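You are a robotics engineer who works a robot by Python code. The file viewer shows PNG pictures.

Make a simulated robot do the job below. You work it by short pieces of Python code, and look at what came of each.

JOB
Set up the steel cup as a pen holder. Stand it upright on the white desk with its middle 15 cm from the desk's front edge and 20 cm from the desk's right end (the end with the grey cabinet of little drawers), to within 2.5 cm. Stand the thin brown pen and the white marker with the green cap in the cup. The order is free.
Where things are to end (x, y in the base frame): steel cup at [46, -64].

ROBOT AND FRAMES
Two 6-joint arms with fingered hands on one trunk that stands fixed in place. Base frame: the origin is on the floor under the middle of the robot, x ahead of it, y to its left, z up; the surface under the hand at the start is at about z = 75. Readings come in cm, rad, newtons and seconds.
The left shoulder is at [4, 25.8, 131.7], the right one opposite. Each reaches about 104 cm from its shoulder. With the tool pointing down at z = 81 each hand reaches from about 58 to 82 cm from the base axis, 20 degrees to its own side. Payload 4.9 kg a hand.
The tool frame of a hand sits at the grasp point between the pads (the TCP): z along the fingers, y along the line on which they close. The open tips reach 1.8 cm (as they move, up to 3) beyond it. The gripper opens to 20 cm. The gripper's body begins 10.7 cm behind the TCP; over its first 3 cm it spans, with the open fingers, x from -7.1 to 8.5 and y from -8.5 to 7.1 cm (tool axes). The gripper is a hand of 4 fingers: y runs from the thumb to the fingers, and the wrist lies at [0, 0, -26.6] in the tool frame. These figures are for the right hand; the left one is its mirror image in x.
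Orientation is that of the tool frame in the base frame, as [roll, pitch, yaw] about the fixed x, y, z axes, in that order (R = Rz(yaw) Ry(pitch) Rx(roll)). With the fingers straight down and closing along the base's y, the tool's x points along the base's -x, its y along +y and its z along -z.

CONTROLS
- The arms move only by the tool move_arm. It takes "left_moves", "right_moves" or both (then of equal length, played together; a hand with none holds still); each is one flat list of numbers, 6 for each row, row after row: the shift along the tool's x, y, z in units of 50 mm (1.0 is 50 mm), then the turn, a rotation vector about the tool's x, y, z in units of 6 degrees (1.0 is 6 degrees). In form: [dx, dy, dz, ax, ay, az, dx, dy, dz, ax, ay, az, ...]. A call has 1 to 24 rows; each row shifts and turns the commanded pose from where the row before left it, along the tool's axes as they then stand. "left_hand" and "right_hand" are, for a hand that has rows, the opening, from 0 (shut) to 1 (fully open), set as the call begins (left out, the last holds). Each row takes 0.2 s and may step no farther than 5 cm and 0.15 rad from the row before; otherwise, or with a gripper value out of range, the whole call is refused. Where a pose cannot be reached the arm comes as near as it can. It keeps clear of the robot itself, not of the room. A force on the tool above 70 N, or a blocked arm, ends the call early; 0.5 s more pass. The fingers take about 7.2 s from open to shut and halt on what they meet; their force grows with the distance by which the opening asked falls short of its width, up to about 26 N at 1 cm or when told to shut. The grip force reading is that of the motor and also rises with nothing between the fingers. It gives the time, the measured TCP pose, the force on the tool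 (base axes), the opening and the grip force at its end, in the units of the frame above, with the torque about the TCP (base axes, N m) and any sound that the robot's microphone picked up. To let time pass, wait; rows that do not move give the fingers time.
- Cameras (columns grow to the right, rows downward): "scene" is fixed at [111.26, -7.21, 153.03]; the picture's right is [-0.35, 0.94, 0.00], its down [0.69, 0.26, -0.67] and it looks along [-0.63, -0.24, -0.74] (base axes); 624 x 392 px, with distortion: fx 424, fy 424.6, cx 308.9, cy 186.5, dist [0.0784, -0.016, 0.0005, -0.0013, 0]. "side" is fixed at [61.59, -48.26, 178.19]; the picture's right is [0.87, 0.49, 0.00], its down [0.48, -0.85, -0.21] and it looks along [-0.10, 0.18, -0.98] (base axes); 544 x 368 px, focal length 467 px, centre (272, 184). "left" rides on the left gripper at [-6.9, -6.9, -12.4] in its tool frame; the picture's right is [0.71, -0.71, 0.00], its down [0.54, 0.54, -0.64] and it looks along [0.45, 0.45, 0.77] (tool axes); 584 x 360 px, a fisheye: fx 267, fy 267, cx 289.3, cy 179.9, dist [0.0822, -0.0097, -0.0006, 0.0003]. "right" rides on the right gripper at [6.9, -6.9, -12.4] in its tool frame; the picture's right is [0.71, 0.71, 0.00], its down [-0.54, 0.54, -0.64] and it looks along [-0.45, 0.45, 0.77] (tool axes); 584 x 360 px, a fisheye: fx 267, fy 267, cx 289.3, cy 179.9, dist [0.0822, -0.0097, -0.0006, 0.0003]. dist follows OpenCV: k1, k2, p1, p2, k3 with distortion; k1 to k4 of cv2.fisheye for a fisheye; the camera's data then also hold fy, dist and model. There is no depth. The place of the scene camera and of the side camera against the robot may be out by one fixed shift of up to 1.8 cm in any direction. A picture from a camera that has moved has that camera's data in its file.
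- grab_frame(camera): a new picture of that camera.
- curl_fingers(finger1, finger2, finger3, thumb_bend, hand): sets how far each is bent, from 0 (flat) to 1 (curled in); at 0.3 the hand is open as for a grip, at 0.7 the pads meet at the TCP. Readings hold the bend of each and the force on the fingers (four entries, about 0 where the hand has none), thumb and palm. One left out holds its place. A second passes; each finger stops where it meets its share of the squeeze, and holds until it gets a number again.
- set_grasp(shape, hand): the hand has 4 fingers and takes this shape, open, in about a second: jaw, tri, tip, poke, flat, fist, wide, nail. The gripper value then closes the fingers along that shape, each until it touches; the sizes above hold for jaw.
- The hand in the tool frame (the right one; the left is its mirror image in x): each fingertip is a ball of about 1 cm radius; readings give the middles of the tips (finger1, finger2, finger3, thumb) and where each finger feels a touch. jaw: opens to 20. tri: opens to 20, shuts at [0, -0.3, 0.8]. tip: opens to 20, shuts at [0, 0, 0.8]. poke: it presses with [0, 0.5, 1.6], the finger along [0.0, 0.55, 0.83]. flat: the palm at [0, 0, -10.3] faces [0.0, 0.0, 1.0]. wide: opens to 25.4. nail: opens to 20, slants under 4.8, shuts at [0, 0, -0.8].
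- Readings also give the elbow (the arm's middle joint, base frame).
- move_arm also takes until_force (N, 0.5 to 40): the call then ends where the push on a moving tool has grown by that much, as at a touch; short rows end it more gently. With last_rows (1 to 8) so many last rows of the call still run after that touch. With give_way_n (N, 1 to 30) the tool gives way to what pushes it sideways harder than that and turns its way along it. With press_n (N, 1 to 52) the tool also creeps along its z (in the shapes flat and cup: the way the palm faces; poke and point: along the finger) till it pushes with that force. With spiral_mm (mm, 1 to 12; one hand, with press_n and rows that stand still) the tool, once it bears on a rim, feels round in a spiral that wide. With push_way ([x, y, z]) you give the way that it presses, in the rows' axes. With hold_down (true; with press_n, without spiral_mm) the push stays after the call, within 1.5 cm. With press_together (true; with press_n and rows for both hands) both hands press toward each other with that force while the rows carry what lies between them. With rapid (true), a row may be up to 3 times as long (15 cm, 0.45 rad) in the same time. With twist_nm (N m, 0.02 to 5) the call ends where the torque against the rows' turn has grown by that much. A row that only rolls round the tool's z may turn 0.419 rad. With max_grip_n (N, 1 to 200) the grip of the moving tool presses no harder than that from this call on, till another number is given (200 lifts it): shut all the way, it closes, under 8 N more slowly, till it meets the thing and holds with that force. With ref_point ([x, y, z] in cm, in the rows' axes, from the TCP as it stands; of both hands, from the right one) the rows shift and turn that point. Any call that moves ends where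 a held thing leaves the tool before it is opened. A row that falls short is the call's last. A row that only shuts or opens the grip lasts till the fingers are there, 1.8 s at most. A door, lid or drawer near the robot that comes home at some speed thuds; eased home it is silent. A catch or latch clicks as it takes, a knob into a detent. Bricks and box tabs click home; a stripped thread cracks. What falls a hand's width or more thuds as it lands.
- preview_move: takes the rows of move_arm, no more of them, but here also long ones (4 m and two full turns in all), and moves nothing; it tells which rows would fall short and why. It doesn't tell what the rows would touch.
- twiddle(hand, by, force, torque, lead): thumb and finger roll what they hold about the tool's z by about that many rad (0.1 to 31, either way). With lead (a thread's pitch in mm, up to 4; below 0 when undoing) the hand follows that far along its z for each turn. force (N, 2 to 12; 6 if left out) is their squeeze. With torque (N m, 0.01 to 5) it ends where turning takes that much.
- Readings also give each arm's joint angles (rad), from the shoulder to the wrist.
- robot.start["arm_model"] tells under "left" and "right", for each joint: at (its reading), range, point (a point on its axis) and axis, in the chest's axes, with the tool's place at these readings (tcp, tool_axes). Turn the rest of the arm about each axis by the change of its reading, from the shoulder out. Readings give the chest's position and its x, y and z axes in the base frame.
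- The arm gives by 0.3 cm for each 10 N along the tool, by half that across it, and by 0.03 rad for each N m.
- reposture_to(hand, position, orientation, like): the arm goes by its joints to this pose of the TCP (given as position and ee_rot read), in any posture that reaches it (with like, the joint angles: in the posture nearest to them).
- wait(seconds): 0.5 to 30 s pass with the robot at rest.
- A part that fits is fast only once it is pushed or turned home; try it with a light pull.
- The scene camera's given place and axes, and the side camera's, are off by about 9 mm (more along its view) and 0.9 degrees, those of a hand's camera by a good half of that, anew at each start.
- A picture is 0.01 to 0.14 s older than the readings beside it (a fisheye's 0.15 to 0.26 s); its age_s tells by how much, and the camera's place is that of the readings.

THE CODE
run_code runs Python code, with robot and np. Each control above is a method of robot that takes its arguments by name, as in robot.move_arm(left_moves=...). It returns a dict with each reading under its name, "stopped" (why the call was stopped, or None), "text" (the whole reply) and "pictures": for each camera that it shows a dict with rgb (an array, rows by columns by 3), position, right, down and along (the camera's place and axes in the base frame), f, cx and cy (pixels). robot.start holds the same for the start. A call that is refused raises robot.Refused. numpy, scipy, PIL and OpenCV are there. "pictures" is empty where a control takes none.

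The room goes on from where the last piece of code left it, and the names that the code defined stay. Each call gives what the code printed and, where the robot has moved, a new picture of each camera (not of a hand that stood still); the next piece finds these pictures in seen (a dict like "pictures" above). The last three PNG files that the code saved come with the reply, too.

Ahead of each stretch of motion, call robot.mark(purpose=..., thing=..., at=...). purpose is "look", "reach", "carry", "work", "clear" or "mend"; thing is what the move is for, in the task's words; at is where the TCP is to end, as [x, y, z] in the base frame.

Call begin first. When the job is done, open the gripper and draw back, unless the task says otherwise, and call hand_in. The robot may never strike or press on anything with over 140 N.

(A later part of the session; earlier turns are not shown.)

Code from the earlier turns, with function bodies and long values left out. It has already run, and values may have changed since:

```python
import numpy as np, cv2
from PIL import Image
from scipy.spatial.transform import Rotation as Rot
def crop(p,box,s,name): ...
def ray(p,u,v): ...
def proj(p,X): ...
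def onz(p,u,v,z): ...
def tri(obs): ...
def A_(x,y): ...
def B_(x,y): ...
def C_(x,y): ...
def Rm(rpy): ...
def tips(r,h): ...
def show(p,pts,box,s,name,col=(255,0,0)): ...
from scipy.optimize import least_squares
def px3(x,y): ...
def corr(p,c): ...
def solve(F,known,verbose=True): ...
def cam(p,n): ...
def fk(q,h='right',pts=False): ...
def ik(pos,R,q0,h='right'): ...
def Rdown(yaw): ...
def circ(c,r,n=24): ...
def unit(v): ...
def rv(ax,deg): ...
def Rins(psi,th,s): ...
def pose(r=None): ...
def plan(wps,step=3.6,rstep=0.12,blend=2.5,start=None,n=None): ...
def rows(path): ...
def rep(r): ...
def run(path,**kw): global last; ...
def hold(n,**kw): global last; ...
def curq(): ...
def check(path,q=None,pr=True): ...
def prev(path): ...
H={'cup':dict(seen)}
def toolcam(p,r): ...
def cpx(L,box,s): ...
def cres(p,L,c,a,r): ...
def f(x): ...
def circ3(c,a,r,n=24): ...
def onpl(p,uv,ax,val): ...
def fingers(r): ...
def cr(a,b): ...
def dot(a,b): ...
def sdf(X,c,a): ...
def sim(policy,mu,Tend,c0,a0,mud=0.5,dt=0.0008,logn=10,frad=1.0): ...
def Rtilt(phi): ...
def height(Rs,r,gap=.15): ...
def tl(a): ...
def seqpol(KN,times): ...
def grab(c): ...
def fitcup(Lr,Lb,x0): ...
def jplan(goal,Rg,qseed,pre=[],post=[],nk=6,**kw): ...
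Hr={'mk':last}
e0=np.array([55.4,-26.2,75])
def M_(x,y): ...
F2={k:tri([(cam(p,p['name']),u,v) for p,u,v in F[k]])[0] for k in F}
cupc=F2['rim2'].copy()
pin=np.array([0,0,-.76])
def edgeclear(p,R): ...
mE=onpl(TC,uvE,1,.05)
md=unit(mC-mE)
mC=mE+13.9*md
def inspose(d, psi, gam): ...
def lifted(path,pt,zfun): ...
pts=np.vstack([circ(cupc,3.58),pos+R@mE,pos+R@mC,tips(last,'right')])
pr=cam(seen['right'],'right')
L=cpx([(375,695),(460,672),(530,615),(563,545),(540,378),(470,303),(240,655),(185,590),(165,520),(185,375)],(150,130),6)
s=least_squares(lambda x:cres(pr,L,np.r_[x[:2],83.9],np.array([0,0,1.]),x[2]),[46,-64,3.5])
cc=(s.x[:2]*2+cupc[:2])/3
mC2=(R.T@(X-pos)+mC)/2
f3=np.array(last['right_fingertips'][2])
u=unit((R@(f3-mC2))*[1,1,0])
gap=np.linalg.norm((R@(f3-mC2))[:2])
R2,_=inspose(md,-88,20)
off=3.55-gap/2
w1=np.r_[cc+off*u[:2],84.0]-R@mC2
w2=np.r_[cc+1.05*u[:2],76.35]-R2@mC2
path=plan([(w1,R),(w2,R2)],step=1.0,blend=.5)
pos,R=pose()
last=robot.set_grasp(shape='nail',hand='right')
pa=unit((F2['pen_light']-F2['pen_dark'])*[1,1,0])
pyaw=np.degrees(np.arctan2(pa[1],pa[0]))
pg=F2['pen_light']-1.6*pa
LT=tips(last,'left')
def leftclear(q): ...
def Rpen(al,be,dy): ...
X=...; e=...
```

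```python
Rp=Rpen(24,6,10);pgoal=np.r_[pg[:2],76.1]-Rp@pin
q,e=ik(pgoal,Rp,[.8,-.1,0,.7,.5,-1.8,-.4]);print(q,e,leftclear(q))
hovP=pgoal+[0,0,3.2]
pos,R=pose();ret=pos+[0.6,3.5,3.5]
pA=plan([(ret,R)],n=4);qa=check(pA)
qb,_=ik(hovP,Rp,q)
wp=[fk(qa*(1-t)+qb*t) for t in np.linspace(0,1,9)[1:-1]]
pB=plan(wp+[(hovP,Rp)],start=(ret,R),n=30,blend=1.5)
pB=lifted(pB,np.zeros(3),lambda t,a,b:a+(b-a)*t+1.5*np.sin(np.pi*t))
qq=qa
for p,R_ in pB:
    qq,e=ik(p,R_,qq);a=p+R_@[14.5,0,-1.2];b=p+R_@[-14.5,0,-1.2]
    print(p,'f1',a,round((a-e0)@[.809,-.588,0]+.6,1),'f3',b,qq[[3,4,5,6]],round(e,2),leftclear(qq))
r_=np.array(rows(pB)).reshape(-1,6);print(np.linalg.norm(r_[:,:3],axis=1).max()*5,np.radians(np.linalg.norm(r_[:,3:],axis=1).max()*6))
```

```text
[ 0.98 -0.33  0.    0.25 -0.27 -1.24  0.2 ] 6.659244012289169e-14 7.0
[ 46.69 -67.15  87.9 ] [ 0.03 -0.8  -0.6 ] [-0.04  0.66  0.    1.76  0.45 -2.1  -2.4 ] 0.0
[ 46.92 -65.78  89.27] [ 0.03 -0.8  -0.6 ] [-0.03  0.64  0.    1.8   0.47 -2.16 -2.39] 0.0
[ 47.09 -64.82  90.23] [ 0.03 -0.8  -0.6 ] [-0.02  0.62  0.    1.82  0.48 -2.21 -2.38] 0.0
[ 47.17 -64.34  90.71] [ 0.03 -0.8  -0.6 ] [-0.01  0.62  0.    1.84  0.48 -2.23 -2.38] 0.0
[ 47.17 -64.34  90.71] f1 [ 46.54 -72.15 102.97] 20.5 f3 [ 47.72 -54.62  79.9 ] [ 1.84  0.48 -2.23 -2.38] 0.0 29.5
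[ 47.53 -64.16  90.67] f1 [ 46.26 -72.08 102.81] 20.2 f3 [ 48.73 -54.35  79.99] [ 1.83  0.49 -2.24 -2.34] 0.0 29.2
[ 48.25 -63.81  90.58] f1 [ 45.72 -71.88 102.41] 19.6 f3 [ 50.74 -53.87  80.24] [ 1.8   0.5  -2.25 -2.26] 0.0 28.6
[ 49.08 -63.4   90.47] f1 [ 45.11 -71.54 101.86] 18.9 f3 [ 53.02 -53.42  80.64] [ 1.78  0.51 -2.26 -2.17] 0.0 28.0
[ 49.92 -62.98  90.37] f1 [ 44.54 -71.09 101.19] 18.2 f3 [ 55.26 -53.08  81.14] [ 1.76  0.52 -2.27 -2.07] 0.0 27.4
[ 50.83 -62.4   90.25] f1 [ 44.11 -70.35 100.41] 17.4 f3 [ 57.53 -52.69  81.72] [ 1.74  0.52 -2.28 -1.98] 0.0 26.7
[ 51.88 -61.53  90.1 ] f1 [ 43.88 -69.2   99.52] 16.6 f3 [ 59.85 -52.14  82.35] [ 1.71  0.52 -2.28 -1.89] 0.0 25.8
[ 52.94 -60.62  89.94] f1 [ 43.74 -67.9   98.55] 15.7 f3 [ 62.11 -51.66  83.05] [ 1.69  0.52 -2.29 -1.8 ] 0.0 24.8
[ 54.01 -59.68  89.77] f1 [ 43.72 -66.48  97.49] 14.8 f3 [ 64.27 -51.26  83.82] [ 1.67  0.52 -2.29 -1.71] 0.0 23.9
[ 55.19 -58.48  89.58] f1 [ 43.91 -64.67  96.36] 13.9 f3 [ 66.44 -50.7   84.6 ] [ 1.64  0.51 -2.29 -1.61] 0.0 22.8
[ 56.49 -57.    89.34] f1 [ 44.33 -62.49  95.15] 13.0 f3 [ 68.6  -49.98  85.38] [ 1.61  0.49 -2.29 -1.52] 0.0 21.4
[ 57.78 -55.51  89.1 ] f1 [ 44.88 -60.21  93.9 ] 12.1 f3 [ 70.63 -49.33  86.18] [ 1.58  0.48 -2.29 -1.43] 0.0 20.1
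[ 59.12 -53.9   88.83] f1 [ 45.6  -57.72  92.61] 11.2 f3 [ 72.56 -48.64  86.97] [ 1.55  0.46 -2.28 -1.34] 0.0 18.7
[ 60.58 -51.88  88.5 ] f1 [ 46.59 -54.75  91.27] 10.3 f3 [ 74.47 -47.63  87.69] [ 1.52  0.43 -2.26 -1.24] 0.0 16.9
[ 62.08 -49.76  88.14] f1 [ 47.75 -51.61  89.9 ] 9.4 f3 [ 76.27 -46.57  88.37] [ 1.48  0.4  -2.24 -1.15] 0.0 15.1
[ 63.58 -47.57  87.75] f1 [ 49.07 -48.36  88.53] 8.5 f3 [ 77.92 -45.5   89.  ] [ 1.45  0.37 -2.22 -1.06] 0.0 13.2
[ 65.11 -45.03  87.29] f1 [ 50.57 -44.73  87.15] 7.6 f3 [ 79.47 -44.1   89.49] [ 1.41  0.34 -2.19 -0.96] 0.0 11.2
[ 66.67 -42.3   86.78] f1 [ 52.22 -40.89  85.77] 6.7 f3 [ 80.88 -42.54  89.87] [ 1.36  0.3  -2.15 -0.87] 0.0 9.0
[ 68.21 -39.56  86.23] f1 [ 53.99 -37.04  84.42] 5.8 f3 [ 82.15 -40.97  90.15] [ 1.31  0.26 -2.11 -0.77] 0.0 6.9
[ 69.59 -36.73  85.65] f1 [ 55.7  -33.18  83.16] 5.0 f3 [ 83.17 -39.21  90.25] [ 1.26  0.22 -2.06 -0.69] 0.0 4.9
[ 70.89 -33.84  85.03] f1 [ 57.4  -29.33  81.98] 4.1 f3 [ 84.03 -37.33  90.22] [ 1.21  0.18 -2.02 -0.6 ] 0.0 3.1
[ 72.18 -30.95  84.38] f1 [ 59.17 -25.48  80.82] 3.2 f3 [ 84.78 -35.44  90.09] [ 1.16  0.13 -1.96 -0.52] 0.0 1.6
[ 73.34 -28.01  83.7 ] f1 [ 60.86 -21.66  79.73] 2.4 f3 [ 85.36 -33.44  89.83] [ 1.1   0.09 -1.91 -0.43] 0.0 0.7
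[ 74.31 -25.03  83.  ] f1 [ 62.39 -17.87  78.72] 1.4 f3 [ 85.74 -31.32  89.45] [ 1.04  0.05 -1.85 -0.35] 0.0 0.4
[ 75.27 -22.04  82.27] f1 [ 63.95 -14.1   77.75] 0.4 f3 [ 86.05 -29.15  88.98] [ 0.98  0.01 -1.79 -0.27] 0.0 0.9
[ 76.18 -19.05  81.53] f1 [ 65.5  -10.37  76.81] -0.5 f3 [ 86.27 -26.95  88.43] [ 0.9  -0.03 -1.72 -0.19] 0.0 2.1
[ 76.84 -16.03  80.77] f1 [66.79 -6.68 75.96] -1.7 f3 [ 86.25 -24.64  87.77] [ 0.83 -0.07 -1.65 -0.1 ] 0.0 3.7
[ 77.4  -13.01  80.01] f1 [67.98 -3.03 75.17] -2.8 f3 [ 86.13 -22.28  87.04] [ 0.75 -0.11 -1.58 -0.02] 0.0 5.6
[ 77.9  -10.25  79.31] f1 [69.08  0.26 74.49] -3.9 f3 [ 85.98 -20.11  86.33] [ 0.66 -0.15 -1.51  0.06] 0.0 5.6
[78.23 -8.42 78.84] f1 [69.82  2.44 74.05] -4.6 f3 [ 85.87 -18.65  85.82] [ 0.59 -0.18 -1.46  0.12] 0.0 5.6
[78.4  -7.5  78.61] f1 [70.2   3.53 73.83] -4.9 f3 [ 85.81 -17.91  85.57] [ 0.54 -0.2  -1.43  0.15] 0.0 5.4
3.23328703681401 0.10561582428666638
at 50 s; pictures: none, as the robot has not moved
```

```python
Rp=Rpen(24,7,10);pgoal=np.r_[pg[:2],76.1]-Rp@pin;hovP=pgoal+[0,0,3.2]
RM=Rdown(178)@rv([0,1,0],-24)
full=plan([(pos+[1.2,4.5,4],R),([62,-28,82],RM),(hovP,Rp)],n=40,blend=3)
qq=curq()
for p,R_ in full:
    qq,e=ik(p,R_,qq);a=p+R_@[14.5,0,-1.2];b=p+R_@[-14.5,0,-1.2]
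    print(p,'f1',a,round((a-e0)@[.809,-.588,0]+.6,1),'f3',b,qq[[3,4,5,6]],round(e,2),leftclear(qq))
r_=np.array(rows(full)).reshape(-1,6);print(np.linalg.norm(r_[:,:3],axis=1).max()*5,np.radians(np.linalg.norm(r_[:,3:],axis=1).max()*6))
prev(full[::2]+[(pgoal,Rp),(pgoal-[0,0,.5],Rp)])
```

```text
[ 46.57 -67.84  87.21] f1 [ 45.94 -75.65  99.47] 22.0 f3 [ 47.12 -58.12  76.4 ] [ 1.74  0.44 -2.07 -2.41] 0.0 33.6
[ 46.78 -67.08  87.85] f1 [ 46.13 -74.9  100.11] 21.7 f3 [ 47.35 -57.35  77.05] [ 1.76  0.45 -2.1  -2.4 ] 0.0 32.7
[ 47.19 -65.58  89.05] f1 [ 46.47 -73.44 101.27] 21.1 f3 [ 47.84 -55.81  78.28] [ 1.79  0.46 -2.16 -2.39] 0.0 30.9
[ 47.69 -63.91  90.07] f1 [ 46.71 -71.9  102.19] 20.4 f3 [ 48.61 -54.02  79.43] [ 1.81  0.47 -2.23 -2.37] 0.0 29.1
[ 48.23 -62.33  90.52] f1 [ 46.71 -70.58 102.4 ] 19.7 f3 [ 49.71 -52.23  80.16] [ 1.82  0.49 -2.29 -2.32] 0.0 27.5
[ 48.79 -60.84  90.46] f1 [ 46.49 -69.42 101.98] 18.8 f3 [ 51.07 -50.45  80.53] [ 1.81  0.51 -2.34 -2.26] 0.0 26.1
[ 49.36 -59.38  90.17] f1 [ 46.16 -68.3  101.21] 17.9 f3 [ 52.57 -48.74  80.78] [ 1.8   0.55 -2.38 -2.18] 0.0 25.0
[ 49.94 -57.94  89.8 ] f1 [ 45.82 -67.12 100.31] 16.9 f3 [ 54.1  -47.1   81.03] [ 1.79  0.59 -2.42 -2.09] 0.0 23.9
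[ 50.52 -56.5   89.43] f1 [ 45.48 -65.88  99.35] 15.9 f3 [ 55.61 -45.55  81.31] [ 1.78  0.63 -2.45 -2.01] 0.0 23.0
[ 51.1  -55.06  89.05] f1 [ 45.16 -64.56  98.34] 14.9 f3 [ 57.09 -44.07  81.64] [ 1.77  0.67 -2.48 -1.92] 0.0 22.1
[ 51.68 -53.62  88.68] f1 [ 44.86 -63.16  97.29] 13.8 f3 [ 58.55 -42.67  82.01] [ 1.76  0.71 -2.51 -1.83] 0.0 21.4
[ 52.26 -52.18  88.3 ] f1 [ 44.59 -61.69  96.2 ] 12.7 f3 [ 59.97 -41.34  82.4 ] [ 1.75  0.75 -2.53 -1.74] 0.0 20.6
[ 52.84 -50.74  87.93] f1 [ 44.35 -60.14  95.08] 11.6 f3 [ 61.35 -40.1   82.83] [ 1.75  0.79 -2.54 -1.66] 0.0 20.0
[ 53.42 -49.3   87.55] f1 [ 44.16 -58.52  93.94] 10.5 f3 [ 62.69 -38.93  83.27] [ 1.74  0.82 -2.54 -1.58] 0.0 19.4
[ 54.   -47.86  87.18] f1 [ 44.   -56.83  92.77] 9.4 f3 [ 63.97 -37.84  83.74] [ 1.74  0.85 -2.54 -1.51] 0.0 18.9
[ 54.58 -46.42  86.8 ] f1 [ 43.9  -55.06  91.59] 8.3 f3 [ 65.2  -36.81  84.21] [ 1.74  0.87 -2.52 -1.44] 0.0 18.4
[ 55.16 -44.98  86.43] f1 [ 43.85 -53.22  90.39] 7.1 f3 [ 66.37 -35.86  84.69] [ 1.74  0.88 -2.5  -1.38] 0.0 18.0
[ 55.74 -43.54  86.05] f1 [ 43.85 -51.32  89.19] 6.0 f3 [ 67.47 -34.97  85.17] [ 1.74  0.89 -2.47 -1.32] 0.0 17.6
[ 56.32 -42.1   85.67] f1 [ 43.92 -49.35  87.98] 4.9 f3 [ 68.51 -34.15  85.65] [ 1.74  0.89 -2.43 -1.27] 0.0 17.3
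[ 56.9  -40.66  85.3 ] f1 [ 44.05 -47.32  86.78] 3.8 f3 [ 69.48 -33.39  86.12] [ 1.74  0.88 -2.39 -1.23] 0.0 17.0
[ 57.48 -39.22  84.92] f1 [ 44.25 -45.23  85.59] 2.8 f3 [ 70.37 -32.68  86.57] [ 1.75  0.87 -2.34 -1.18] 0.0 16.7
[ 58.06 -37.78  84.55] f1 [ 44.52 -43.09  84.42] 1.7 f3 [ 71.2  -32.02  87.  ] [ 1.75  0.85 -2.29 -1.15] 0.0 16.4
[ 58.64 -36.34  84.17] f1 [ 44.86 -40.9   83.26] 0.7 f3 [ 71.94 -31.4   87.4 ] [ 1.76  0.83 -2.23 -1.11] 0.0 16.2
[ 59.22 -34.9   83.8 ] f1 [ 45.27 -38.66  82.13] -0.3 f3 [ 72.61 -30.83  87.78] [ 1.76  0.8  -2.17 -1.08] 0.0 16.0
[ 59.8  -33.46  83.42] f1 [ 45.75 -36.39  81.03] -1.2 f3 [ 73.2  -30.29  88.12] [ 1.77  0.77 -2.1  -1.05] 0.0 15.8
[ 60.39 -32.01  83.05] f1 [ 46.32 -34.08  79.96] -2.1 f3 [ 73.73 -29.77  88.41] [ 1.77  0.74 -2.03 -1.02] 0.0 15.7
[ 61.   -30.56  82.67] f1 [ 46.98 -31.72  78.96] -3.0 f3 [ 74.21 -29.27  88.65] [ 1.77  0.69 -1.96 -0.99] 0.0 15.5
[ 61.72 -29.05  82.31] f1 [ 47.81 -29.27  78.06] -3.7 f3 [ 74.75 -28.75  88.79] [ 1.77  0.64 -1.9  -0.97] 0.0 15.1
[ 62.68 -27.44  81.96] f1 [ 48.9  -26.65  77.34] -4.4 f3 [ 75.51 -28.15  88.79] [ 1.75  0.57 -1.84 -0.93] 0.0 14.2
[ 63.9  -25.7   81.64] f1 [ 50.3  -23.85  76.81] -4.9 f3 [ 76.53 -27.44  88.65] [ 1.71  0.48 -1.8  -0.89] 0.0 12.6
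[ 65.31 -23.88  81.32] f1 [ 51.93 -20.95  76.41] -5.3 f3 [ 77.7  -26.66  88.41] [ 1.66  0.38 -1.76 -0.83] 0.0 10.7
[ 66.78 -22.03  81.01] f1 [ 53.7  -18.02  76.07] -5.6 f3 [ 78.88 -25.83  88.14] [ 1.59  0.29 -1.72 -0.76] 0.0 8.9
[ 68.27 -20.17  80.71] f1 [ 55.56 -15.11  75.74] -5.8 f3 [ 79.99 -24.97  87.85] [ 1.52  0.2  -1.69 -0.68] 0.0 7.3
[ 69.75 -18.31  80.4 ] f1 [ 57.51 -12.22  75.42] -5.9 f3 [ 81.03 -24.08  87.55] [ 1.43  0.12 -1.65 -0.59] 0.0 6.0
[ 71.24 -16.45  80.09] f1 [59.54 -9.38 75.12] -5.9 f3 [ 82.   -23.15  87.24] [ 1.34  0.05 -1.62 -0.49] 0.0 5.3
[ 72.73 -14.59  79.78] f1 [61.64 -6.58 74.83] -5.9 f3 [ 82.89 -22.18  86.91] [ 1.23 -0.02 -1.59 -0.38] 0.0 5.1
[ 74.22 -12.73  79.48] f1 [63.81 -3.84 74.56] -5.7 f3 [ 83.72 -21.16  86.57] [ 1.11 -0.07 -1.56 -0.25] 0.0 5.6
[ 75.7  -10.87  79.17] f1 [66.05 -1.14 74.29] -5.5 f3 [ 84.48 -20.09  86.22] [ 0.97 -0.12 -1.53 -0.12] 0.0 5.9
[77.06 -9.18 78.89] f1 [68.14  1.25 74.06] -5.2 f3 [ 85.13 -19.06  85.89] [ 0.81 -0.16 -1.49  0.  ] 0.0 5.5
[77.96 -8.06 78.7 ] f1 [69.56  2.82 73.92] -5.0 f3 [ 85.53 -18.34  85.67] [ 0.67 -0.18 -1.45  0.09] 0.0 5.6
[78.41 -7.49 78.61] f1 [70.27  3.59 73.85] -4.9 f3 [ 85.73 -17.98  85.55] [ 0.59 -0.2  -1.42  0.14] 0.0 5.7
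2.4012247420160966 0.08004082566558432
right hand would fall short: row 16, 17, 18, 19, 20, 21, 22 (row 16: the arm would meet the robot's body; short by 2.1 cm and 0.07 rad; no clear posture reaches the last pose from here)
right fingertips at the last pose, as now bent (base frame): [[70.9, 3.2, 69.9], [87.6, -1.1, 75.2], [86.1, -18.3, 81.8], [70.6, -14.6, 72.6]]
at 51 s; pictures: scene, right, side
```

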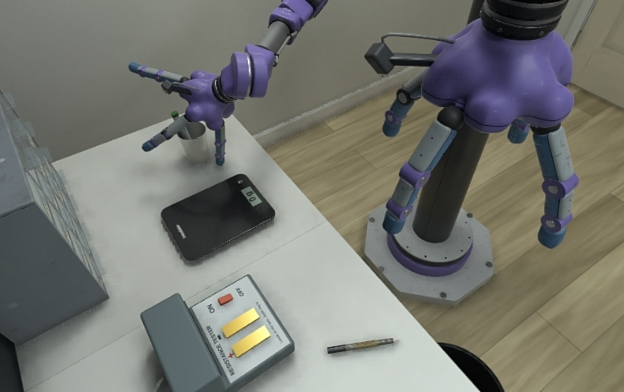

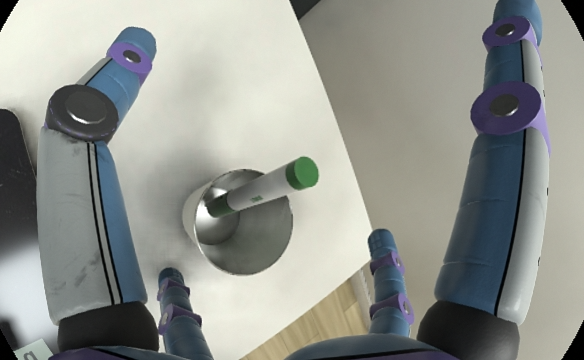

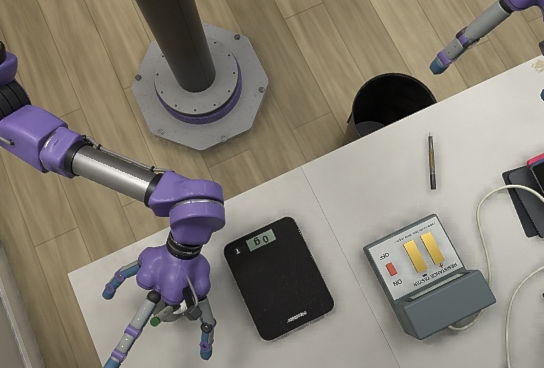

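```python
lp,lR=np.array(last['left_position']),Rm(last['left_ee_rot']);lq=np.array(last['left_joint angles'])
def lpose(dq):
    p0,R0=fk(lq,'left');p1,R1=fk(lq+[0,dq,0,0,0,0,0],'left')
    return lp+p1-p0,Rot.from_matrix(R1@R0.T@lR).as_matrix()
full=plan([(pos+[1.2,4.5,4.5],R),([62,-28,82],RM),(hovP,Rp)],n=24,blend=3)
tt_=np.clip(np.arange(25)/15,0,1);tt_=tt_*tt_*(3-2*tt_)
lpath=[lpose(.4*t) for t in tt_];print(lpath[-1][0])
print(robot.preview_move(right_moves=rows(full),left_moves=rows(lpath))['text'])
print(robot.preview_move(right_moves=rows(full[::2]+[(pgoal,Rp),(pgoal-[0,0,.5],Rp)]),left_moves=rows(lpath[::2]+lpath[-2:]))['text'])
r_=np.array(rows(full)).reshape(-1,6);print(np.linalg.norm(r_[:,:3],axis=1).max()*5,np.radians(np.linalg.norm(r_[:,3:],axis=1).max()*6))
for i,(p,R_) in enumerate(full):
    w=max(2.2,11-.2*i*2.0);print(p,'f3',p+R_@[-14.5,0,-1.2],'th',p+R_@[0,-w,.8],'f2',p+R_@[0,w,.8])
```

```text
[ 79.82  25.88 116.05]
right hand would fall short: row 19, 20, 21, 22, 23, 24 (row 19: the arm would meet the robot's body; short by 2.7 cm and 0.087 rad; no clear posture reaches the last pose from here)
left fingertips at the last pose, as now bent (base frame): [[90.5, 24.3, 115.1], [81.2, 36.8, 115.5], [68.7, 27.5, 115.4], [78.0, 15.0, 114.9]]
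right fingertips at the last pose, as now bent (base frame): [[70.9, 3.2, 73.7], [87.7, -1.1, 78.9], [86.1, -18.3, 85.4], [70.6, -14.6, 76.3]]
right hand would fall short: row 10, 11, 12, 13, 14 (row 10: the arm would meet the robot's body; short by 6.7 cm and 0.227 rad; no clear posture reaches the last pose from here)
left fingertips at the last pose, as now bent (base frame): [[90.5, 24.3, 115.1], [81.3, 36.8, 115.5], [68.8, 27.5, 115.4], [78.0, 15.0, 114.9]]
right fingertips at the last pose, as now bent (base frame): [[70.9, 3.2, 70.0], [87.6, -1.1, 75.2], [86.1, -18.2, 81.8], [70.6, -14.6, 72.6]]
4.153126005012319 0.13843753364565806
[ 46.57 -67.84  87.21] f3 [ 47.12 -58.12  76.4 ] th [ 57.58 -68.46  87.3 ] f2 [ 35.61 -68.5   86.15]
[ 46.91 -66.59  88.4 ] f3 [ 47.49 -56.86  77.6 ] th [ 57.52 -67.23  88.49] f2 [ 36.35 -67.23  87.35]
[ 47.62 -64.15  90.34] f3 [ 48.46 -54.29  79.66] th [ 57.81 -64.94  90.51] f2 [ 37.46 -64.62  89.18]
[ 48.53 -61.51  91.  ] f3 [ 50.42 -51.25  80.85] th [ 58.25 -62.86  91.53] f2 [ 38.83 -61.37  89.42]
[ 49.52 -58.99  90.51] f3 [ 52.99 -48.29  81.28] th [ 58.64 -61.18  91.51] f2 [ 40.39 -57.95  88.39]
[ 50.52 -56.5   89.83] f3 [ 55.61 -45.55  81.72] th [ 58.94 -59.49  91.19] f2 [ 42.08 -54.57  87.27]
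[ 51.53 -54.01  89.15] f3 [ 58.16 -43.04  82.27] th [ 59.16 -57.72  90.74] f2 [ 43.86 -51.26  86.28]
[ 52.53 -51.52  88.46] f3 [ 60.61 -40.76  82.93] th [ 59.33 -55.85  90.16] f2 [ 45.71 -48.05  85.41]
[ 53.53 -49.03  87.78] f3 [ 62.93 -38.72  83.66] th [ 59.47 -53.86  89.48] f2 [ 47.6  -44.95  84.67]
[ 54.54 -46.54  87.09] f3 [ 65.1  -36.89  84.43] th [ 59.6  -51.75  88.69] f2 [ 49.51 -41.98  84.04]
[ 55.54 -44.05  86.41] f3 [ 67.09 -35.28  85.23] th [ 59.75 -49.52  87.81] f2 [ 51.42 -39.12  83.5 ]
[ 56.54 -41.56  85.72] f3 [ 68.88 -33.86  86.02] th [ 59.93 -47.16  86.87] f2 [ 53.31 -36.4   83.05]
[ 57.54 -39.06  85.04] f3 [ 70.47 -32.6   86.77] th [ 60.17 -44.68  85.87] f2 [ 55.16 -33.8   82.66]
[ 58.55 -36.57  84.36] f3 [ 71.83 -31.5   87.46] th [ 60.47 -42.08  84.84] f2 [ 56.95 -31.32  82.32]
[ 59.55 -34.08  83.67] f3 [ 72.96 -30.52  88.06] th [ 60.85 -39.38  83.79] f2 [ 58.66 -28.96  82.01]
[ 60.56 -31.59  82.99] f3 [ 73.87 -29.62  88.54] th [ 61.33 -36.59  82.75] f2 [ 60.3  -26.69  81.71]
[ 61.75 -29.01  82.32] f3 [ 74.76 -28.73  88.81] th [ 62.05 -33.64  81.76] f2 [ 62.04 -24.45  81.39]
[ 63.58 -26.14  81.72] f3 [ 76.26 -27.62  88.7 ] th [ 63.43 -30.34  80.97] f2 [ 64.38 -22.    81.01]
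[ 66.02 -22.98  81.17] f3 [ 78.28 -26.26  88.29] th [ 65.42 -26.73  80.34] f2 [ 67.27 -19.36  80.55]
[ 68.58 -19.77  80.64] f3 [ 80.22 -24.78  87.79] th [ 67.65 -23.02  79.75] f2 [ 70.17 -16.71  80.08]
[ 71.16 -16.56  80.11] f3 [ 81.95 -23.21  87.25] th [ 70.   -19.28  79.18] f2 [ 72.94 -14.07  79.59]
[ 73.73 -13.34  79.58] f3 [ 83.46 -21.5   86.68] th [ 72.47 -15.55  78.62] f2 [ 75.6  -11.43  79.08]
[ 76.07 -10.42  79.09] f3 [ 84.66 -19.81  86.13] th [ 74.83 -12.16  78.14] f2 [77.89 -9.02 78.6 ]
[77.63 -8.47 78.77] f3 [ 85.39 -18.61  85.75] th [ 76.26 -10.09  77.79] f2 [79.56 -7.22 78.3 ]
[78.41 -7.49 78.61] f3 [ 85.73 -17.98  85.55] th [76.98 -9.06 77.62] f2 [80.39 -6.32 78.15]
at 51 s; pictures: scene, side
```

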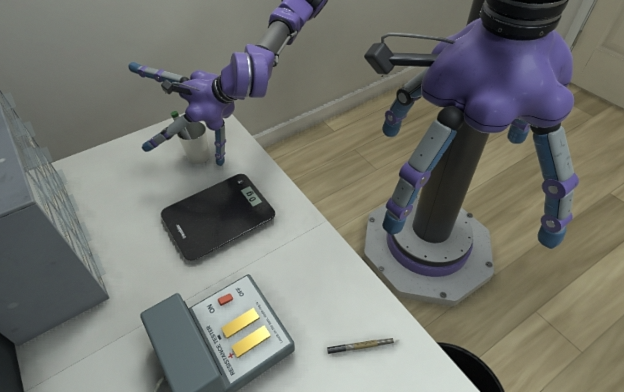

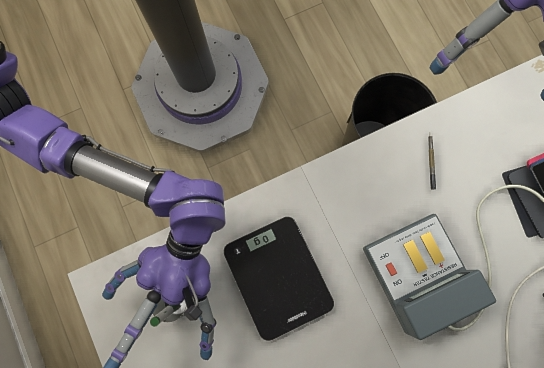

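```python
def jprev(qs,n=8):
    path=[pose()];qa=curq()
    for qb in qs:
        qb=np.array(qb,float)
        path+=[fk(qa*(1-t)+qb*t) for t in np.linspace(0,1,n+1)[1:]];qa=qb
    path=[(p,Rot.from_matrix(R).as_matrix()) for p,R in path]
    t=robot.preview_move(right_moves=rows(path))['text'].split('\n')[0];print(qs[-1],fk(qa,pts=True)[2][5],leftclear(qa),t)
mid=[.34,-.05,0,1.42,.59,-1.82,-1.27]
jprev([mid])
for q in ([.7,-.33,0,.3,-.2,-1.3,.2],[.8,-.33,0,.3,-.2,-1.3,.2],[.9,-.33,0,.3,-.2,-1.3,.2],[.97,-.33,0,.3,-.2,-1.3,.2],[.4,-.25,0,1.,.2,-1.5,-.5],[.4,-.25,0,1.5,.2,-1.5,-.5],[.97,-.2,0,.3,-.2,-1.3,.2],[.97,-.1,0,.3,-.2,-1.3,.2]):
    jprev([mid,[.5,-.05,0,.5,.2,-1.5,-.5],q])
```

```text
[0.34, -0.05, 0, 1.42, 0.59, -1.82, -1.27] [ 59.2  -23.49 101.94] 10.8 every row is in reach
[0.7, -0.33, 0, 0.3, -0.2, -1.3, 0.2] [59.6  -1.09 84.18] 22.1 right hand would fall short: row 24 (row 24: the arm would meet the robot's body; short by 1.2 cm and 0.017 rad; no clear posture reaches the last pose from here)
[0.8, -0.33, 0, 0.3, -0.2, -1.3, 0.2] [64.07 -1.09 89.97] 16.3 right hand would fall short: row 24 (row 24: the arm would meet the robot's body; short by 1.0 cm and 0.017 rad; another posture of the arm reaches the last pose)
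[0.9, -0.33, 0, 0.3, -0.2, -1.3, 0.2] [67.93 -1.09 96.17] 10.4 right hand would fall short: row 24 (row 24: the arm is stretched; short by 1.4 cm and 0.017 rad; no clear posture reaches the last pose from here)
[0.97, -0.33, 0, 0.3, -0.2, -1.3, 0.2] [ 70.26  -1.09 100.73] 6.4 right hand would fall short: row 23 (row 23: the arm is stretched; short by 1.9 cm and 0.035 rad; no clear posture reaches the last pose from here)
[0.4, -0.25, 0, 1.0, 0.2, -1.5, -0.5] [ 59.45 -10.58  90.39] 18.5 right hand would fall short: row 23, 24 (row 23: the arm would meet the robot's body; short by 2.6 cm and 0.052 rad; no clear posture reaches the last pose from here; it does with the tool turned by [0.454, -0.262, 0.07] rad about the base axes)
[0.4, -0.25, 0, 1.5, 0.2, -1.5, -0.5] [ 59.72 -15.08 109.62] 2.1 right hand would fall short: row 23, 24 (row 23: the arm would meet the robot's body; short by 5.1 cm and 0.087 rad; no clear posture reaches the last pose from here; it does with the tool turned by [0.122, 0.209, 0.087] rad about the base axes)
[0.97, -0.2, 0, 0.3, -0.2, -1.3, 0.2] [ 72.4  -10.65  99.27] 6.8 right hand would fall short: row 24 (row 24: the arm is stretched; short by 1.8 cm and 0.035 rad; no clear posture reaches the last pose from here; it does with the tool turned by [0.227, -0.419, 0.227] rad about the base axes)
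[0.97, -0.1, 0, 0.3, -0.2, -1.3, 0.2] [ 73.34 -18.19  98.62] 8.2 right hand would fall short: row 24 (row 24: the arm is stretched; short by 1.4 cm and 0.035 rad; no clear posture reaches the last pose from here; it does with the tool turned by [0.192, -0.419, 0.244] rad about the base axes)
at 51 s; pictures: scene, side
```

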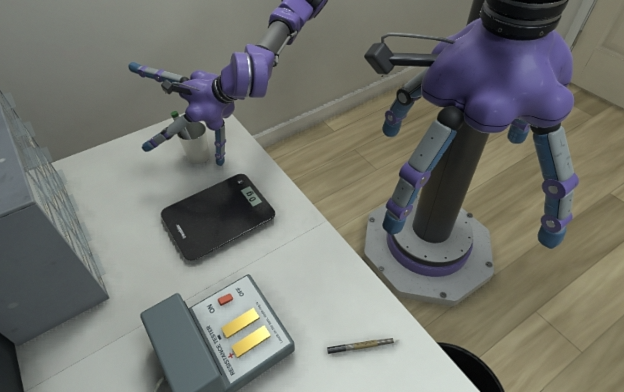

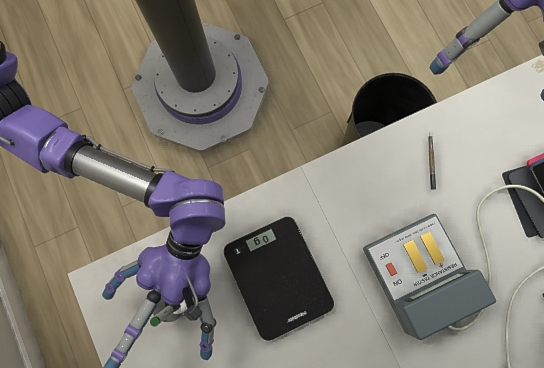

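```python
base=plan([(pos+[1.2,4.5,4.5],R),([66,-30,83],Rdown(160)@rv([0,1,0],-12))],n=8,blend=3)
def test(al,be,dy,g=1.6):
    R_=Rpen(al,be,dy);gp=F2['pen_light']-g*pa;p=np.r_[gp[:2],76.0]-R_@pin
    q,e=ik(p,R_,[.8,-.1,0,.7,.5,-1.8,-.4]);qh,_=ik(p+[0,0,2.5],R_,q)
    pth=base+plan([(p+[0,0,2.5],R_)],start=base[-1],n=8)[1:]+[(p+[0,0,h],R_) for h in (2,1.5,1,.5,0,0,0)]
    t=robot.preview_move(right_moves=rows(pth))['text'].split('\n')[0]
    print((al,be,dy),q[[0,1,3]],qh[[0,1,3]],leftclear(qh),t[:150].replace('right hand would fall short: ',''))
for c in [(24,7,10),(24,10,10),(24,14,10),(18,8,10),(18,11,10),(18,14,10),(12,10,10),(12,13,10),(12,16,10),(6,12,10),(6,15,10),(0,13,0),(0,15,0),(0,18,0)]: test(*c)
```

```text
(24, 7, 10) [ 0.92 -0.34  0.36] [ 0.84 -0.35  0.55] 6.2 row 13, 14, 15, 16, 17, 18, 19, 20, 21, 22, 23 (row 13: the arm would meet the robot's body; short by 1.9 cm and 0.052 ra
(24, 10, 10) [ 0.81 -0.34  0.54] [ 0.77 -0.35  0.66] 6.5 row 13, 14, 15, 16, 17, 18, 19, 20, 21, 22, 23 (row 13: the arm would meet the robot's body; short by 2.1 cm and 0.052 ra
(24, 14, 10) [ 0.72 -0.34  0.68] [ 0.7  -0.35  0.78] 6.8 row 13, 14, 15, 16, 17, 18, 19, 20, 21, 22, 23 (row 13: the arm would meet the robot's body; short by 2.3 cm and 0.052 ra
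(18, 8, 10) [ 0.92 -0.3   0.38] [ 0.86 -0.32  0.56] 6.4 every row is in reach
(18, 11, 10) [ 0.82 -0.3   0.56] [ 0.79 -0.31  0.67] 6.7 row 15, 16 (row 15: the arm would meet the robot's body; short by 1.0 cm and 0.017 rad; another posture of the arm reache
(18, 14, 10) [ 0.75 -0.3   0.67] [ 0.73 -0.31  0.77] 7.0 row 14, 15, 16, 17, 18, 19, 20, 21, 22, 23 (row 14: the arm would meet the robot's body; short by 0.6 cm and 0.017 rad; a
(12, 10, 10) [ 0.91 -0.27  0.43] [ 0.86 -0.28  0.58] 6.0 every row is in reach
(12, 13, 10) [ 0.82 -0.27  0.58] [ 0.79 -0.28  0.69] 6.0 every row is in reach
(12, 16, 10) [ 0.76 -0.26  0.69] [ 0.74 -0.27  0.78] 5.8 every row is in reach
(6, 12, 10) [ 0.93 -0.23  0.41] [ 0.88 -0.24  0.57] 4.7 every row is in reach
(6, 15, 10) [ 0.84 -0.23  0.57] [ 0.81 -0.24  0.68] 5.0 every row is in reach
(0, 13, 0) [ 0.98 -0.21  0.33] [ 0.91 -0.22  0.52] 4.0 every row is in reach
(0, 15, 0) [ 0.9  -0.21  0.48] [ 0.85 -0.21  0.61] 4.5 every row is in reach
(0, 18, 0) [ 0.81 -0.21  0.61] [ 0.79 -0.21  0.72] 4.8 every row is in reach
at 51 s; pictures: scene, side
```

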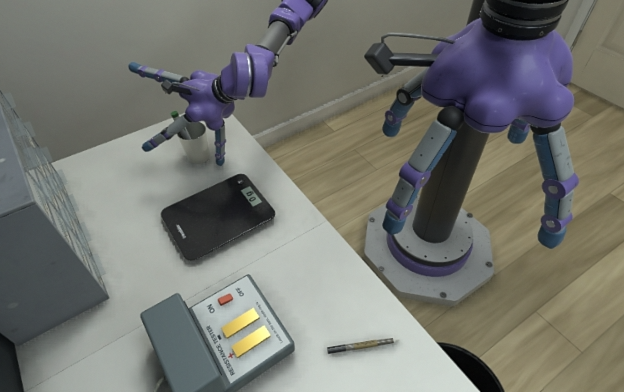

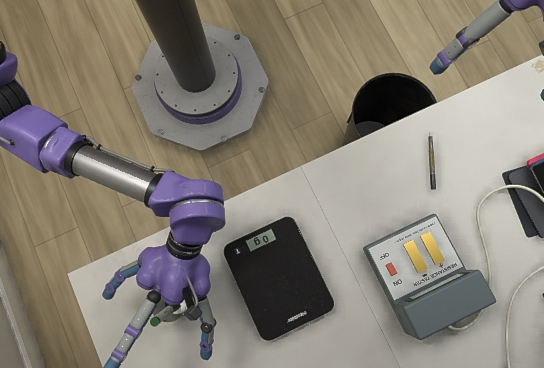

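```python
for c in [(19,7,10),(19,7,12),(20,6,12),(18,7,12),(18,6,14)]: test(*c)
ims=[]
for h in ('mk','mk2'):
    PP=fk(np.array(Hr[h]['right_joint angles']),pts=True)[2];w=PP[5]
    for n,b in (('scene',(280,50,420,190)),('side',(270,50,410,190))):
        p_=cam(H[h][n],n);show(p_,np.vstack([circ3(w,unit(w-p_['position']),7.5),w]),b,3,'t.png');ims.append(np.array(Image.open('t.png')))
PP=fk(np.array(Hr['mk6']['right_joint angles']),pts=True)[2];w=PP[5];p_=cam(H['mk6']['scene'],'scene')
show(p_,np.vstack([circ3(w,unit(w-p_['position']),7.5),w]),(180,10,320,150),5,'a.png')
Image.fromarray(np.hstack(ims)).save('t.png')
```

```text
(19, 7, 10) [ 0.97 -0.31  0.3 ] [ 0.88 -0.32  0.51] 6.1 row 21, 22, 23 (row 21: the arm is stretched; short by 0.5 cm and 0.0 rad; no clear posture reaches the last pose from he
(19, 7, 12) [ 0.93 -0.31  0.37] [ 0.86 -0.32  0.55] 6.3 every row is in reach
(20, 6, 12) [ 0.98 -0.31  0.27] [ 0.88 -0.33  0.51] 6.0 row 21, 22, 23 (row 21: the arm is stretched; short by 0.5 cm and 0.0 rad; no clear posture reaches the last pose from he
(18, 7, 12) [ 0.94 -0.3   0.35] [ 0.87 -0.31  0.54] 6.3 every row is in reach
(18, 6, 14) [ 0.97 -0.3   0.3 ] [ 0.89 -0.31  0.51] 6.2 row 21 (row 21: the arm is stretched; short by 0.3 cm and 0.0 rad; no clear posture reaches the last pose from here)
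at 51 s; pictures: scene, side, a.png, t.png
```

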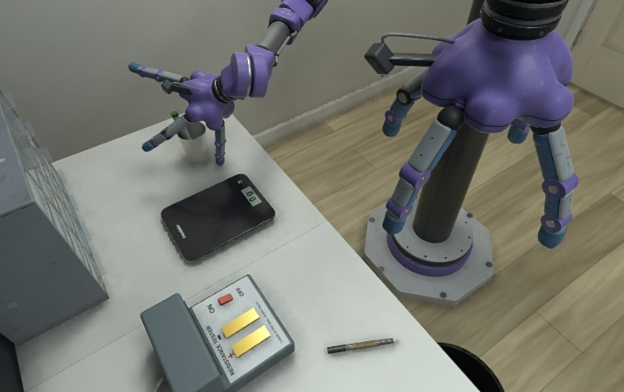

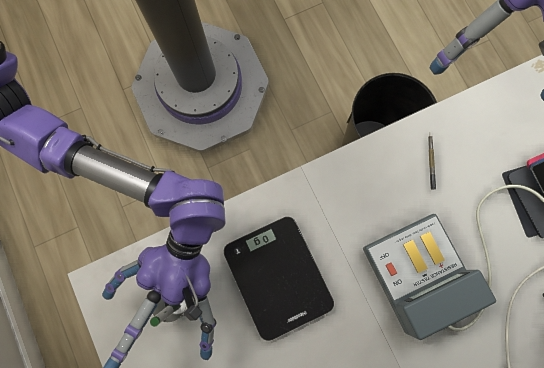

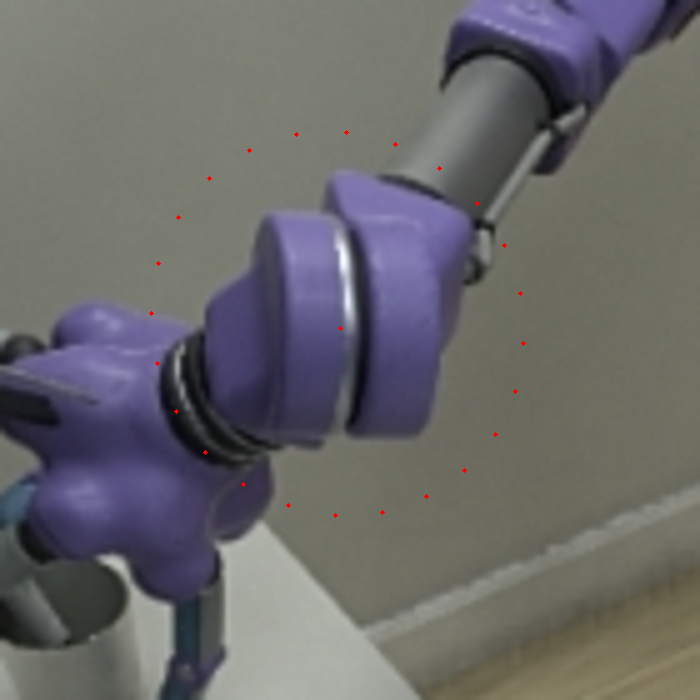

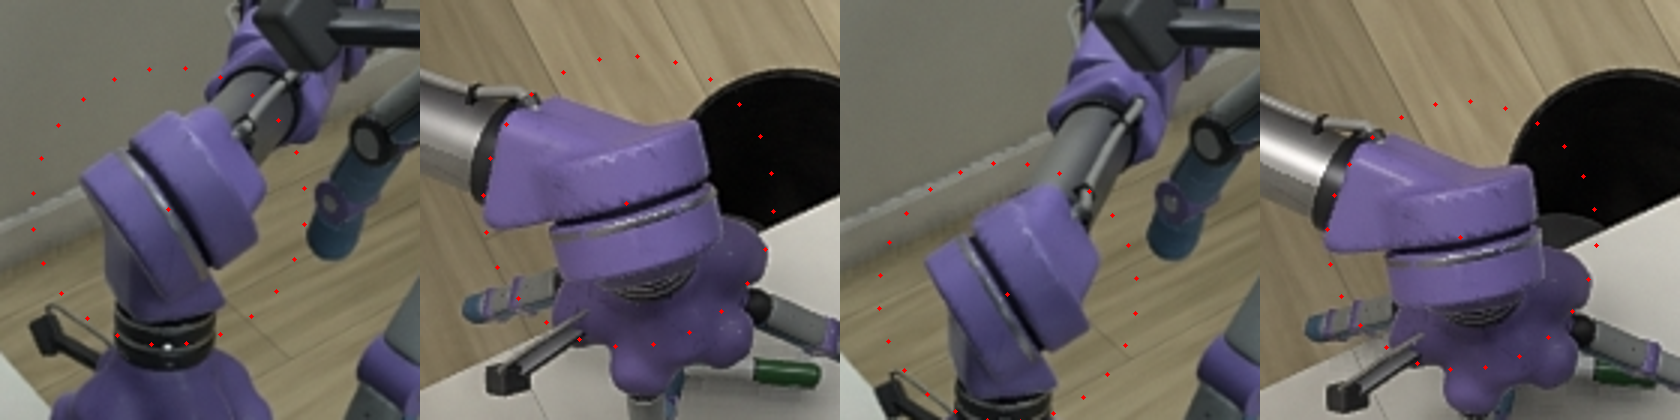

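```python
Rp=Rpen(18.5,7.5,12);pgoal=np.r_[pg[:2],76.1]-Rp@pin;hovP=pgoal+[0,0,2.3]
RM=Rdown(165)@rv([0,1,0],-17)
full=plan([(pos+[1.2,4.5,4.5],R),([65.5,-27,82],RM),(hovP,Rp)],n=24,blend=3)
qq=curq()
for i,(p,R_) in enumerate(full):
    qq,e=ik(p,R_,qq);a=p+R_@[14.5,0,-1.2];b=p+R_@[-14.5,0,-1.2];w=max(2.2,11-.2*i*2.0)
    print(p,'f1',a,round((a-e0)@[.809,-.588,0]+.6,1),'f3',b,'th',round((p+R_@[0,-w,.8])[2],1),qq[[0,1,3,5]],round(e,2),leftclear(qq))
r_=np.array(rows(full)).reshape(-1,6);print(np.linalg.norm(r_[:,:3],axis=1).max()*5,np.radians(np.linalg.norm(r_[:,3:],axis=1).max()*6))
prev(full)
```

```text
[ 46.57 -67.84  87.21] f1 [ 45.94 -75.65  99.47] 22.0 f3 [ 47.12 -58.12  76.4 ] th 87.3 [-0.05  0.67  1.74 -2.07] 0.0 33.6
[ 46.91 -66.59  88.41] f1 [ 46.25 -74.41 100.66] 21.5 f3 [ 47.5  -56.86  77.61] th 88.5 [-0.03  0.65  1.77 -2.12] 0.0 32.0
[ 47.66 -64.14  90.35] f1 [ 46.72 -72.06 102.52] 20.5 f3 [ 48.53 -54.31  79.66] th 90.5 [ 0.01  0.59  1.81 -2.23] 0.0 29.2
[ 48.69 -61.52  91.02] f1 [ 46.69 -69.8  102.82] 19.2 f3 [ 50.68 -51.4   80.76] th 91.6 [ 0.08  0.52  1.81 -2.33] 0.0 26.3
[ 49.86 -59.05  90.56] f1 [ 46.25 -67.7  101.69] 17.6 f3 [ 53.53 -48.66  81.06] th 91.6 [ 0.14  0.44  1.78 -2.41] 0.0 23.9
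[ 51.05 -56.61  89.91] f1 [ 45.77 -65.42 100.21] 15.9 f3 [ 56.45 -46.15  81.36] th 91.3 [ 0.2   0.38  1.74 -2.47] 0.0 21.8
[ 52.25 -54.16  89.26] f1 [ 45.35 -62.93  98.6 ] 14.1 f3 [ 59.3  -43.88  81.76] th 90.9 [ 0.24  0.33  1.7  -2.53] 0.0 20.0
[ 53.44 -51.72  88.61] f1 [ 45.01 -60.21  96.89] 12.2 f3 [ 62.03 -41.84  82.27] th 90.4 [ 0.29  0.29  1.67 -2.58] 0.0 18.4
[ 54.63 -49.28  87.95] f1 [ 44.8  -57.27  95.1 ] 10.3 f3 [ 64.63 -40.02  82.85] th 89.7 [ 0.32  0.26  1.64 -2.6 ] 0.0 17.0
[ 55.82 -46.83  87.3 ] f1 [ 44.73 -54.13  93.24] 8.4 f3 [ 67.06 -38.42  83.47] th 89.0 [ 0.34  0.22  1.62 -2.61] 0.0 15.7
[ 57.02 -44.39  86.65] f1 [ 44.83 -50.79  91.35] 6.5 f3 [ 69.3  -37.01  84.13] th 88.2 [ 0.36  0.2   1.6  -2.59] 0.0 14.6
[ 58.21 -41.94  85.99] f1 [ 45.12 -47.27  89.45] 4.7 f3 [ 71.33 -35.78  84.79] th 87.3 [ 0.38  0.17  1.59 -2.54] 0.0 13.6
[ 59.4  -39.5   85.34] f1 [ 45.62 -43.6   87.56] 2.9 f3 [ 73.14 -34.7   85.42] th 86.3 [ 0.38  0.15  1.58 -2.48] 0.0 12.7
[ 60.59 -37.06  84.69] f1 [ 46.34 -39.79  85.7 ] 1.3 f3 [ 74.7  -33.74  86.  ] th 85.4 [ 0.38  0.12  1.57 -2.41] 0.0 11.8
[ 61.79 -34.61  84.03] f1 [ 47.29 -35.87  83.9 ] -0.3 f3 [ 76.02 -32.89  86.51] th 84.3 [ 0.38  0.09  1.57 -2.31] 0.0 11.0
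[ 62.98 -32.17  83.38] f1 [ 48.48 -31.88  82.18] -1.7 f3 [ 77.09 -32.1   86.92] th 83.3 [ 0.37  0.06  1.57 -2.21] 0.0 10.2
[ 64.19 -29.71  82.73] f1 [ 49.92 -27.83  80.58] -2.9 f3 [ 77.94 -31.32  87.2 ] th 82.3 [ 0.35  0.02  1.57 -2.11] 0.0 9.5
[ 65.61 -27.05  82.05] f1 [ 51.78 -23.58  79.19] -3.9 f3 [ 78.82 -30.31  87.22] th 81.4 [ 0.35 -0.03  1.55 -2.  ] 0.0 8.4
[ 67.54 -23.92  81.33] f1 [ 54.25 -18.94  78.13] -4.6 f3 [ 80.14 -28.69  86.82] th 80.5 [ 0.38 -0.1   1.48 -1.91] 0.0 6.2
[ 69.76 -20.53  80.57] f1 [ 57.13 -14.12  77.24] -5.1 f3 [ 81.68 -26.69  86.19] th 79.7 [ 0.44 -0.17  1.37 -1.82] 0.0 4.0
[ 72.02 -17.1   79.82] f1 [60.18 -9.35 76.4 ] -5.4 f3 [ 83.13 -24.56  85.5 ] th 78.9 [ 0.51 -0.22  1.23 -1.74] 0.0 3.0
[ 74.27 -13.66  79.06] f1 [63.38 -4.66 75.61] -5.6 f3 [ 84.45 -22.35  84.78] th 78.1 [ 0.59 -0.27  1.06 -1.65] 0.0 3.7
[ 76.33 -10.54  78.37] f1 [66.39 -0.49 74.91] -5.6 f3 [ 85.54 -20.25  84.09] th 77.4 [ 0.7  -0.3   0.86 -1.55] 0.0 5.5
[77.69 -8.46 77.91] f1 [68.45  2.23 74.47] -5.6 f3 [ 86.21 -18.79  83.62] th 76.9 [ 0.79 -0.31  0.68 -1.47] 0.0 6.6
[78.38 -7.42 77.69] f1 [69.5   3.58 74.25] -5.5 f3 [ 86.54 -18.05  83.38] th 76.6 [ 0.86 -0.32  0.56 -1.42] 0.0 6.5
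4.177237272214766 0.1392412445749824
right hand would fall short: row 21, 22, 23, 24 (row 21: the arm would meet the robot's body; short by 2.5 cm and 0.07 rad; another posture of the arm reaches the last pose)
right fingertips at the last pose, as now bent (base frame): [[70.1, 3.2, 74.0], [87.3, -0.7, 78.0], [86.9, -18.3, 83.3], [70.8, -14.7, 75.2]]
at 51 s; pictures: scene, side
```

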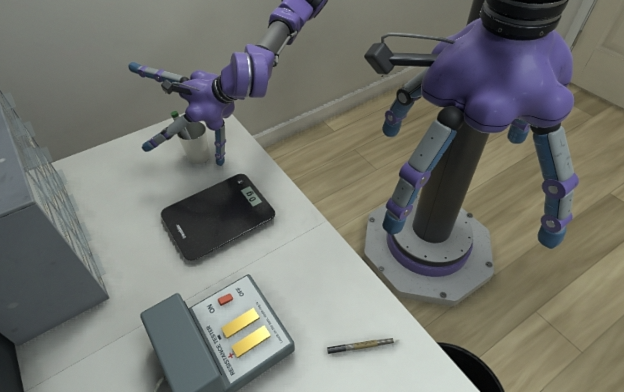

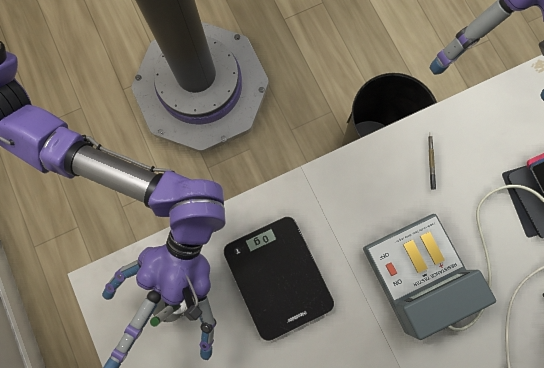

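```python
Rp=Rpen(18,7.3,12);pgoal=np.r_[pg[:2],76.1]-Rp@pin;hovP=pgoal+[0,0,2.1]
RM=Rdown(162)@rv([0,1,0],-14)
full=plan([(pos+[1.2,4.5,4.5],R),([69,-26,81.3],RM),(hovP,Rp)],n=24,blend=3)
qq=curq();lc=[]
for i,(p,R_) in enumerate(full):
    qq,e=ik(p,R_,qq);a=p+R_@[14.5,0,-1.2];b=p+R_@[-14.5,0,-1.2];w=max(2.2,11-.2*i*2.0);lc.append(leftclear(qq))
    if i>9: print(p,'f1',a,round((a-e0)@[.809,-.588,0]+.6,1),'f3',b,'th',(p+R_@[0,-w,.8]),qq[[0,1,3,5]],round(e,2),lc[-1])
r_=np.array(rows(full)).reshape(-1,6);print(np.linalg.norm(r_[:,:3],axis=1).max()*5,np.radians(np.linalg.norm(r_[:,3:],axis=1).max()*6))
ec=min(edgeclear(p,R_) for p,R_ in full);print('edge',ec)
if prev(full) and min(lc)>1.5 and ec>2.5:
    robot.mark(purpose='reach',thing='thin brown pen',at=list(pgoal))
    run(full,right_hand=0.12)
```

```text
[ 58.44 -44.57  86.48] f1 [ 46.43 -50.77  91.87] 7.8 f3 [ 70.64 -37.34  83.24] th [ 62.19 -50.34  88.02] [ 0.43  0.17  1.5  -2.58] 0.0 13.3
[ 59.82 -42.14  85.8 ] f1 [ 46.89 -47.29  90.04] 6.1 f3 [ 72.9  -36.09  83.78] th [ 62.67 -48.    87.12] [ 0.45  0.14  1.47 -2.54] 0.0 12.2
[ 61.21 -39.71  85.12] f1 [ 47.55 -43.66  88.21] 4.5 f3 [ 74.95 -34.99  84.31] th [ 63.2  -45.54  86.17] [ 0.46  0.12  1.45 -2.48] 0.0 11.1
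[ 62.59 -37.28  84.44] f1 [ 48.41 -39.9   86.41] 3.0 f3 [ 76.76 -34.02  84.79] th [ 63.81 -42.96  85.18] [ 0.48  0.09  1.43 -2.41] 0.0 10.1
[ 63.97 -34.85  83.77] f1 [ 49.5  -36.04  84.65] 1.6 f3 [ 78.35 -33.13  85.22] th [ 64.51 -40.26  84.17] [ 0.48  0.07  1.41 -2.33] 0.0 9.2
[ 65.35 -32.41  83.09] f1 [ 50.81 -32.1   82.96] 0.4 f3 [ 79.69 -32.32  85.57] th [ 65.31 -37.48  83.15] [ 0.48  0.04  1.4  -2.24] 0.0 8.2
[ 66.74 -29.98  82.41] f1 [ 52.35 -28.11  81.36] -0.7 f3 [ 80.8  -31.53  85.82] th [ 66.22 -34.61  82.13] [ 0.48  0.02  1.39 -2.14] 0.0 7.4
[ 68.15 -27.46  81.73] f1 [ 54.13 -24.03  79.88] -1.7 f3 [ 81.71 -30.66  85.92] th [ 67.28 -31.61  81.15] [ 0.47 -0.02  1.37 -2.03] 0.0 6.4
[ 69.72 -24.53  81.02] f1 [ 56.25 -19.58  78.64] -2.6 f3 [ 82.64 -29.29  85.74] th [ 68.59 -28.17  80.25] [ 0.48 -0.07  1.33 -1.93] 0.0 4.9
[ 71.47 -21.11  80.3 ] f1 [ 58.68 -14.71  77.6 ] -3.5 f3 [ 83.65 -27.28  85.31] th [ 70.17 -24.23  79.43] [ 0.52 -0.14  1.25 -1.84] 0.0 3.2
[ 73.27 -17.53  79.56] f1 [61.31 -9.78 76.64] -4.3 f3 [ 84.6  -25.02  84.78] th [ 71.89 -20.15  78.63] [ 0.57 -0.2   1.13 -1.75] 0.0 2.5
[ 75.08 -13.94  78.82] f1 [64.08 -4.94 75.73] -4.9 f3 [ 85.42 -22.65  84.21] th [ 73.7  -16.07  77.86] [ 0.64 -0.25  0.98 -1.65] 0.0 3.4
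[ 76.73 -10.68  78.15] f1 [66.72 -0.63 74.93] -5.3 f3 [ 86.05 -20.4   83.65] th [ 75.44 -12.37  77.17] [ 0.73 -0.28  0.81 -1.55] 0.0 5.5
[77.82 -8.51 77.71] f1 [68.53  2.19 74.42] -5.5 f3 [ 86.42 -18.85  83.26] th [ 76.45 -10.11  76.69] [ 0.81 -0.3   0.64 -1.46] 0.0 6.9
[78.37 -7.42 77.48] f1 [69.45  3.59 74.17] -5.5 f3 [ 86.59 -18.06  83.06] th [76.95 -8.97 76.45] [ 0.87 -0.31  0.53 -1.41] 0.0 6.6
4.0841179289060605 0.13614176620359103
edge 4.429383182109784
every row is in reach
right fingertips at the last pose, as now bent (base frame): [[70.1, 3.2, 73.9], [87.3, -0.7, 77.8], [87.0, -18.4, 82.9], [70.8, -14.8, 75.1]]
{'position': [78.75, -7.64, 77.33], 'ee_rot': [3.01, 0.311, 2.232], 'contact_force': [0.5, 0.2, 0.8], 'wrist_torque': [0.02, 0.02, -0.02], 'width': 2.39, 'grasp_force': 0.1, 'shape': 'nail', 'bend': [0.0, 0.71, 0.0, 0.6], 'finger forces': [0.1, 0.0, 0.0, 0.0, 0.0, 0.0], 'fingertips': [[14.62, 0.08, -1.27], [0.05, 2.12, -0.8], [-14.41, -0.02, -1.14], [-0.02, -2.16, -0.68]], 'joint angles': [0.906, -0.305, 0.0, 0.468, -0.054, -1.377, 0.059], 'elbow': [33.93, -14.63, 112.23]} stopped: None t 56.4
["right joints allow a turn about the tool's z of: [2.967, -2.967]"]
at 56 s; pictures: scene, right, side
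```

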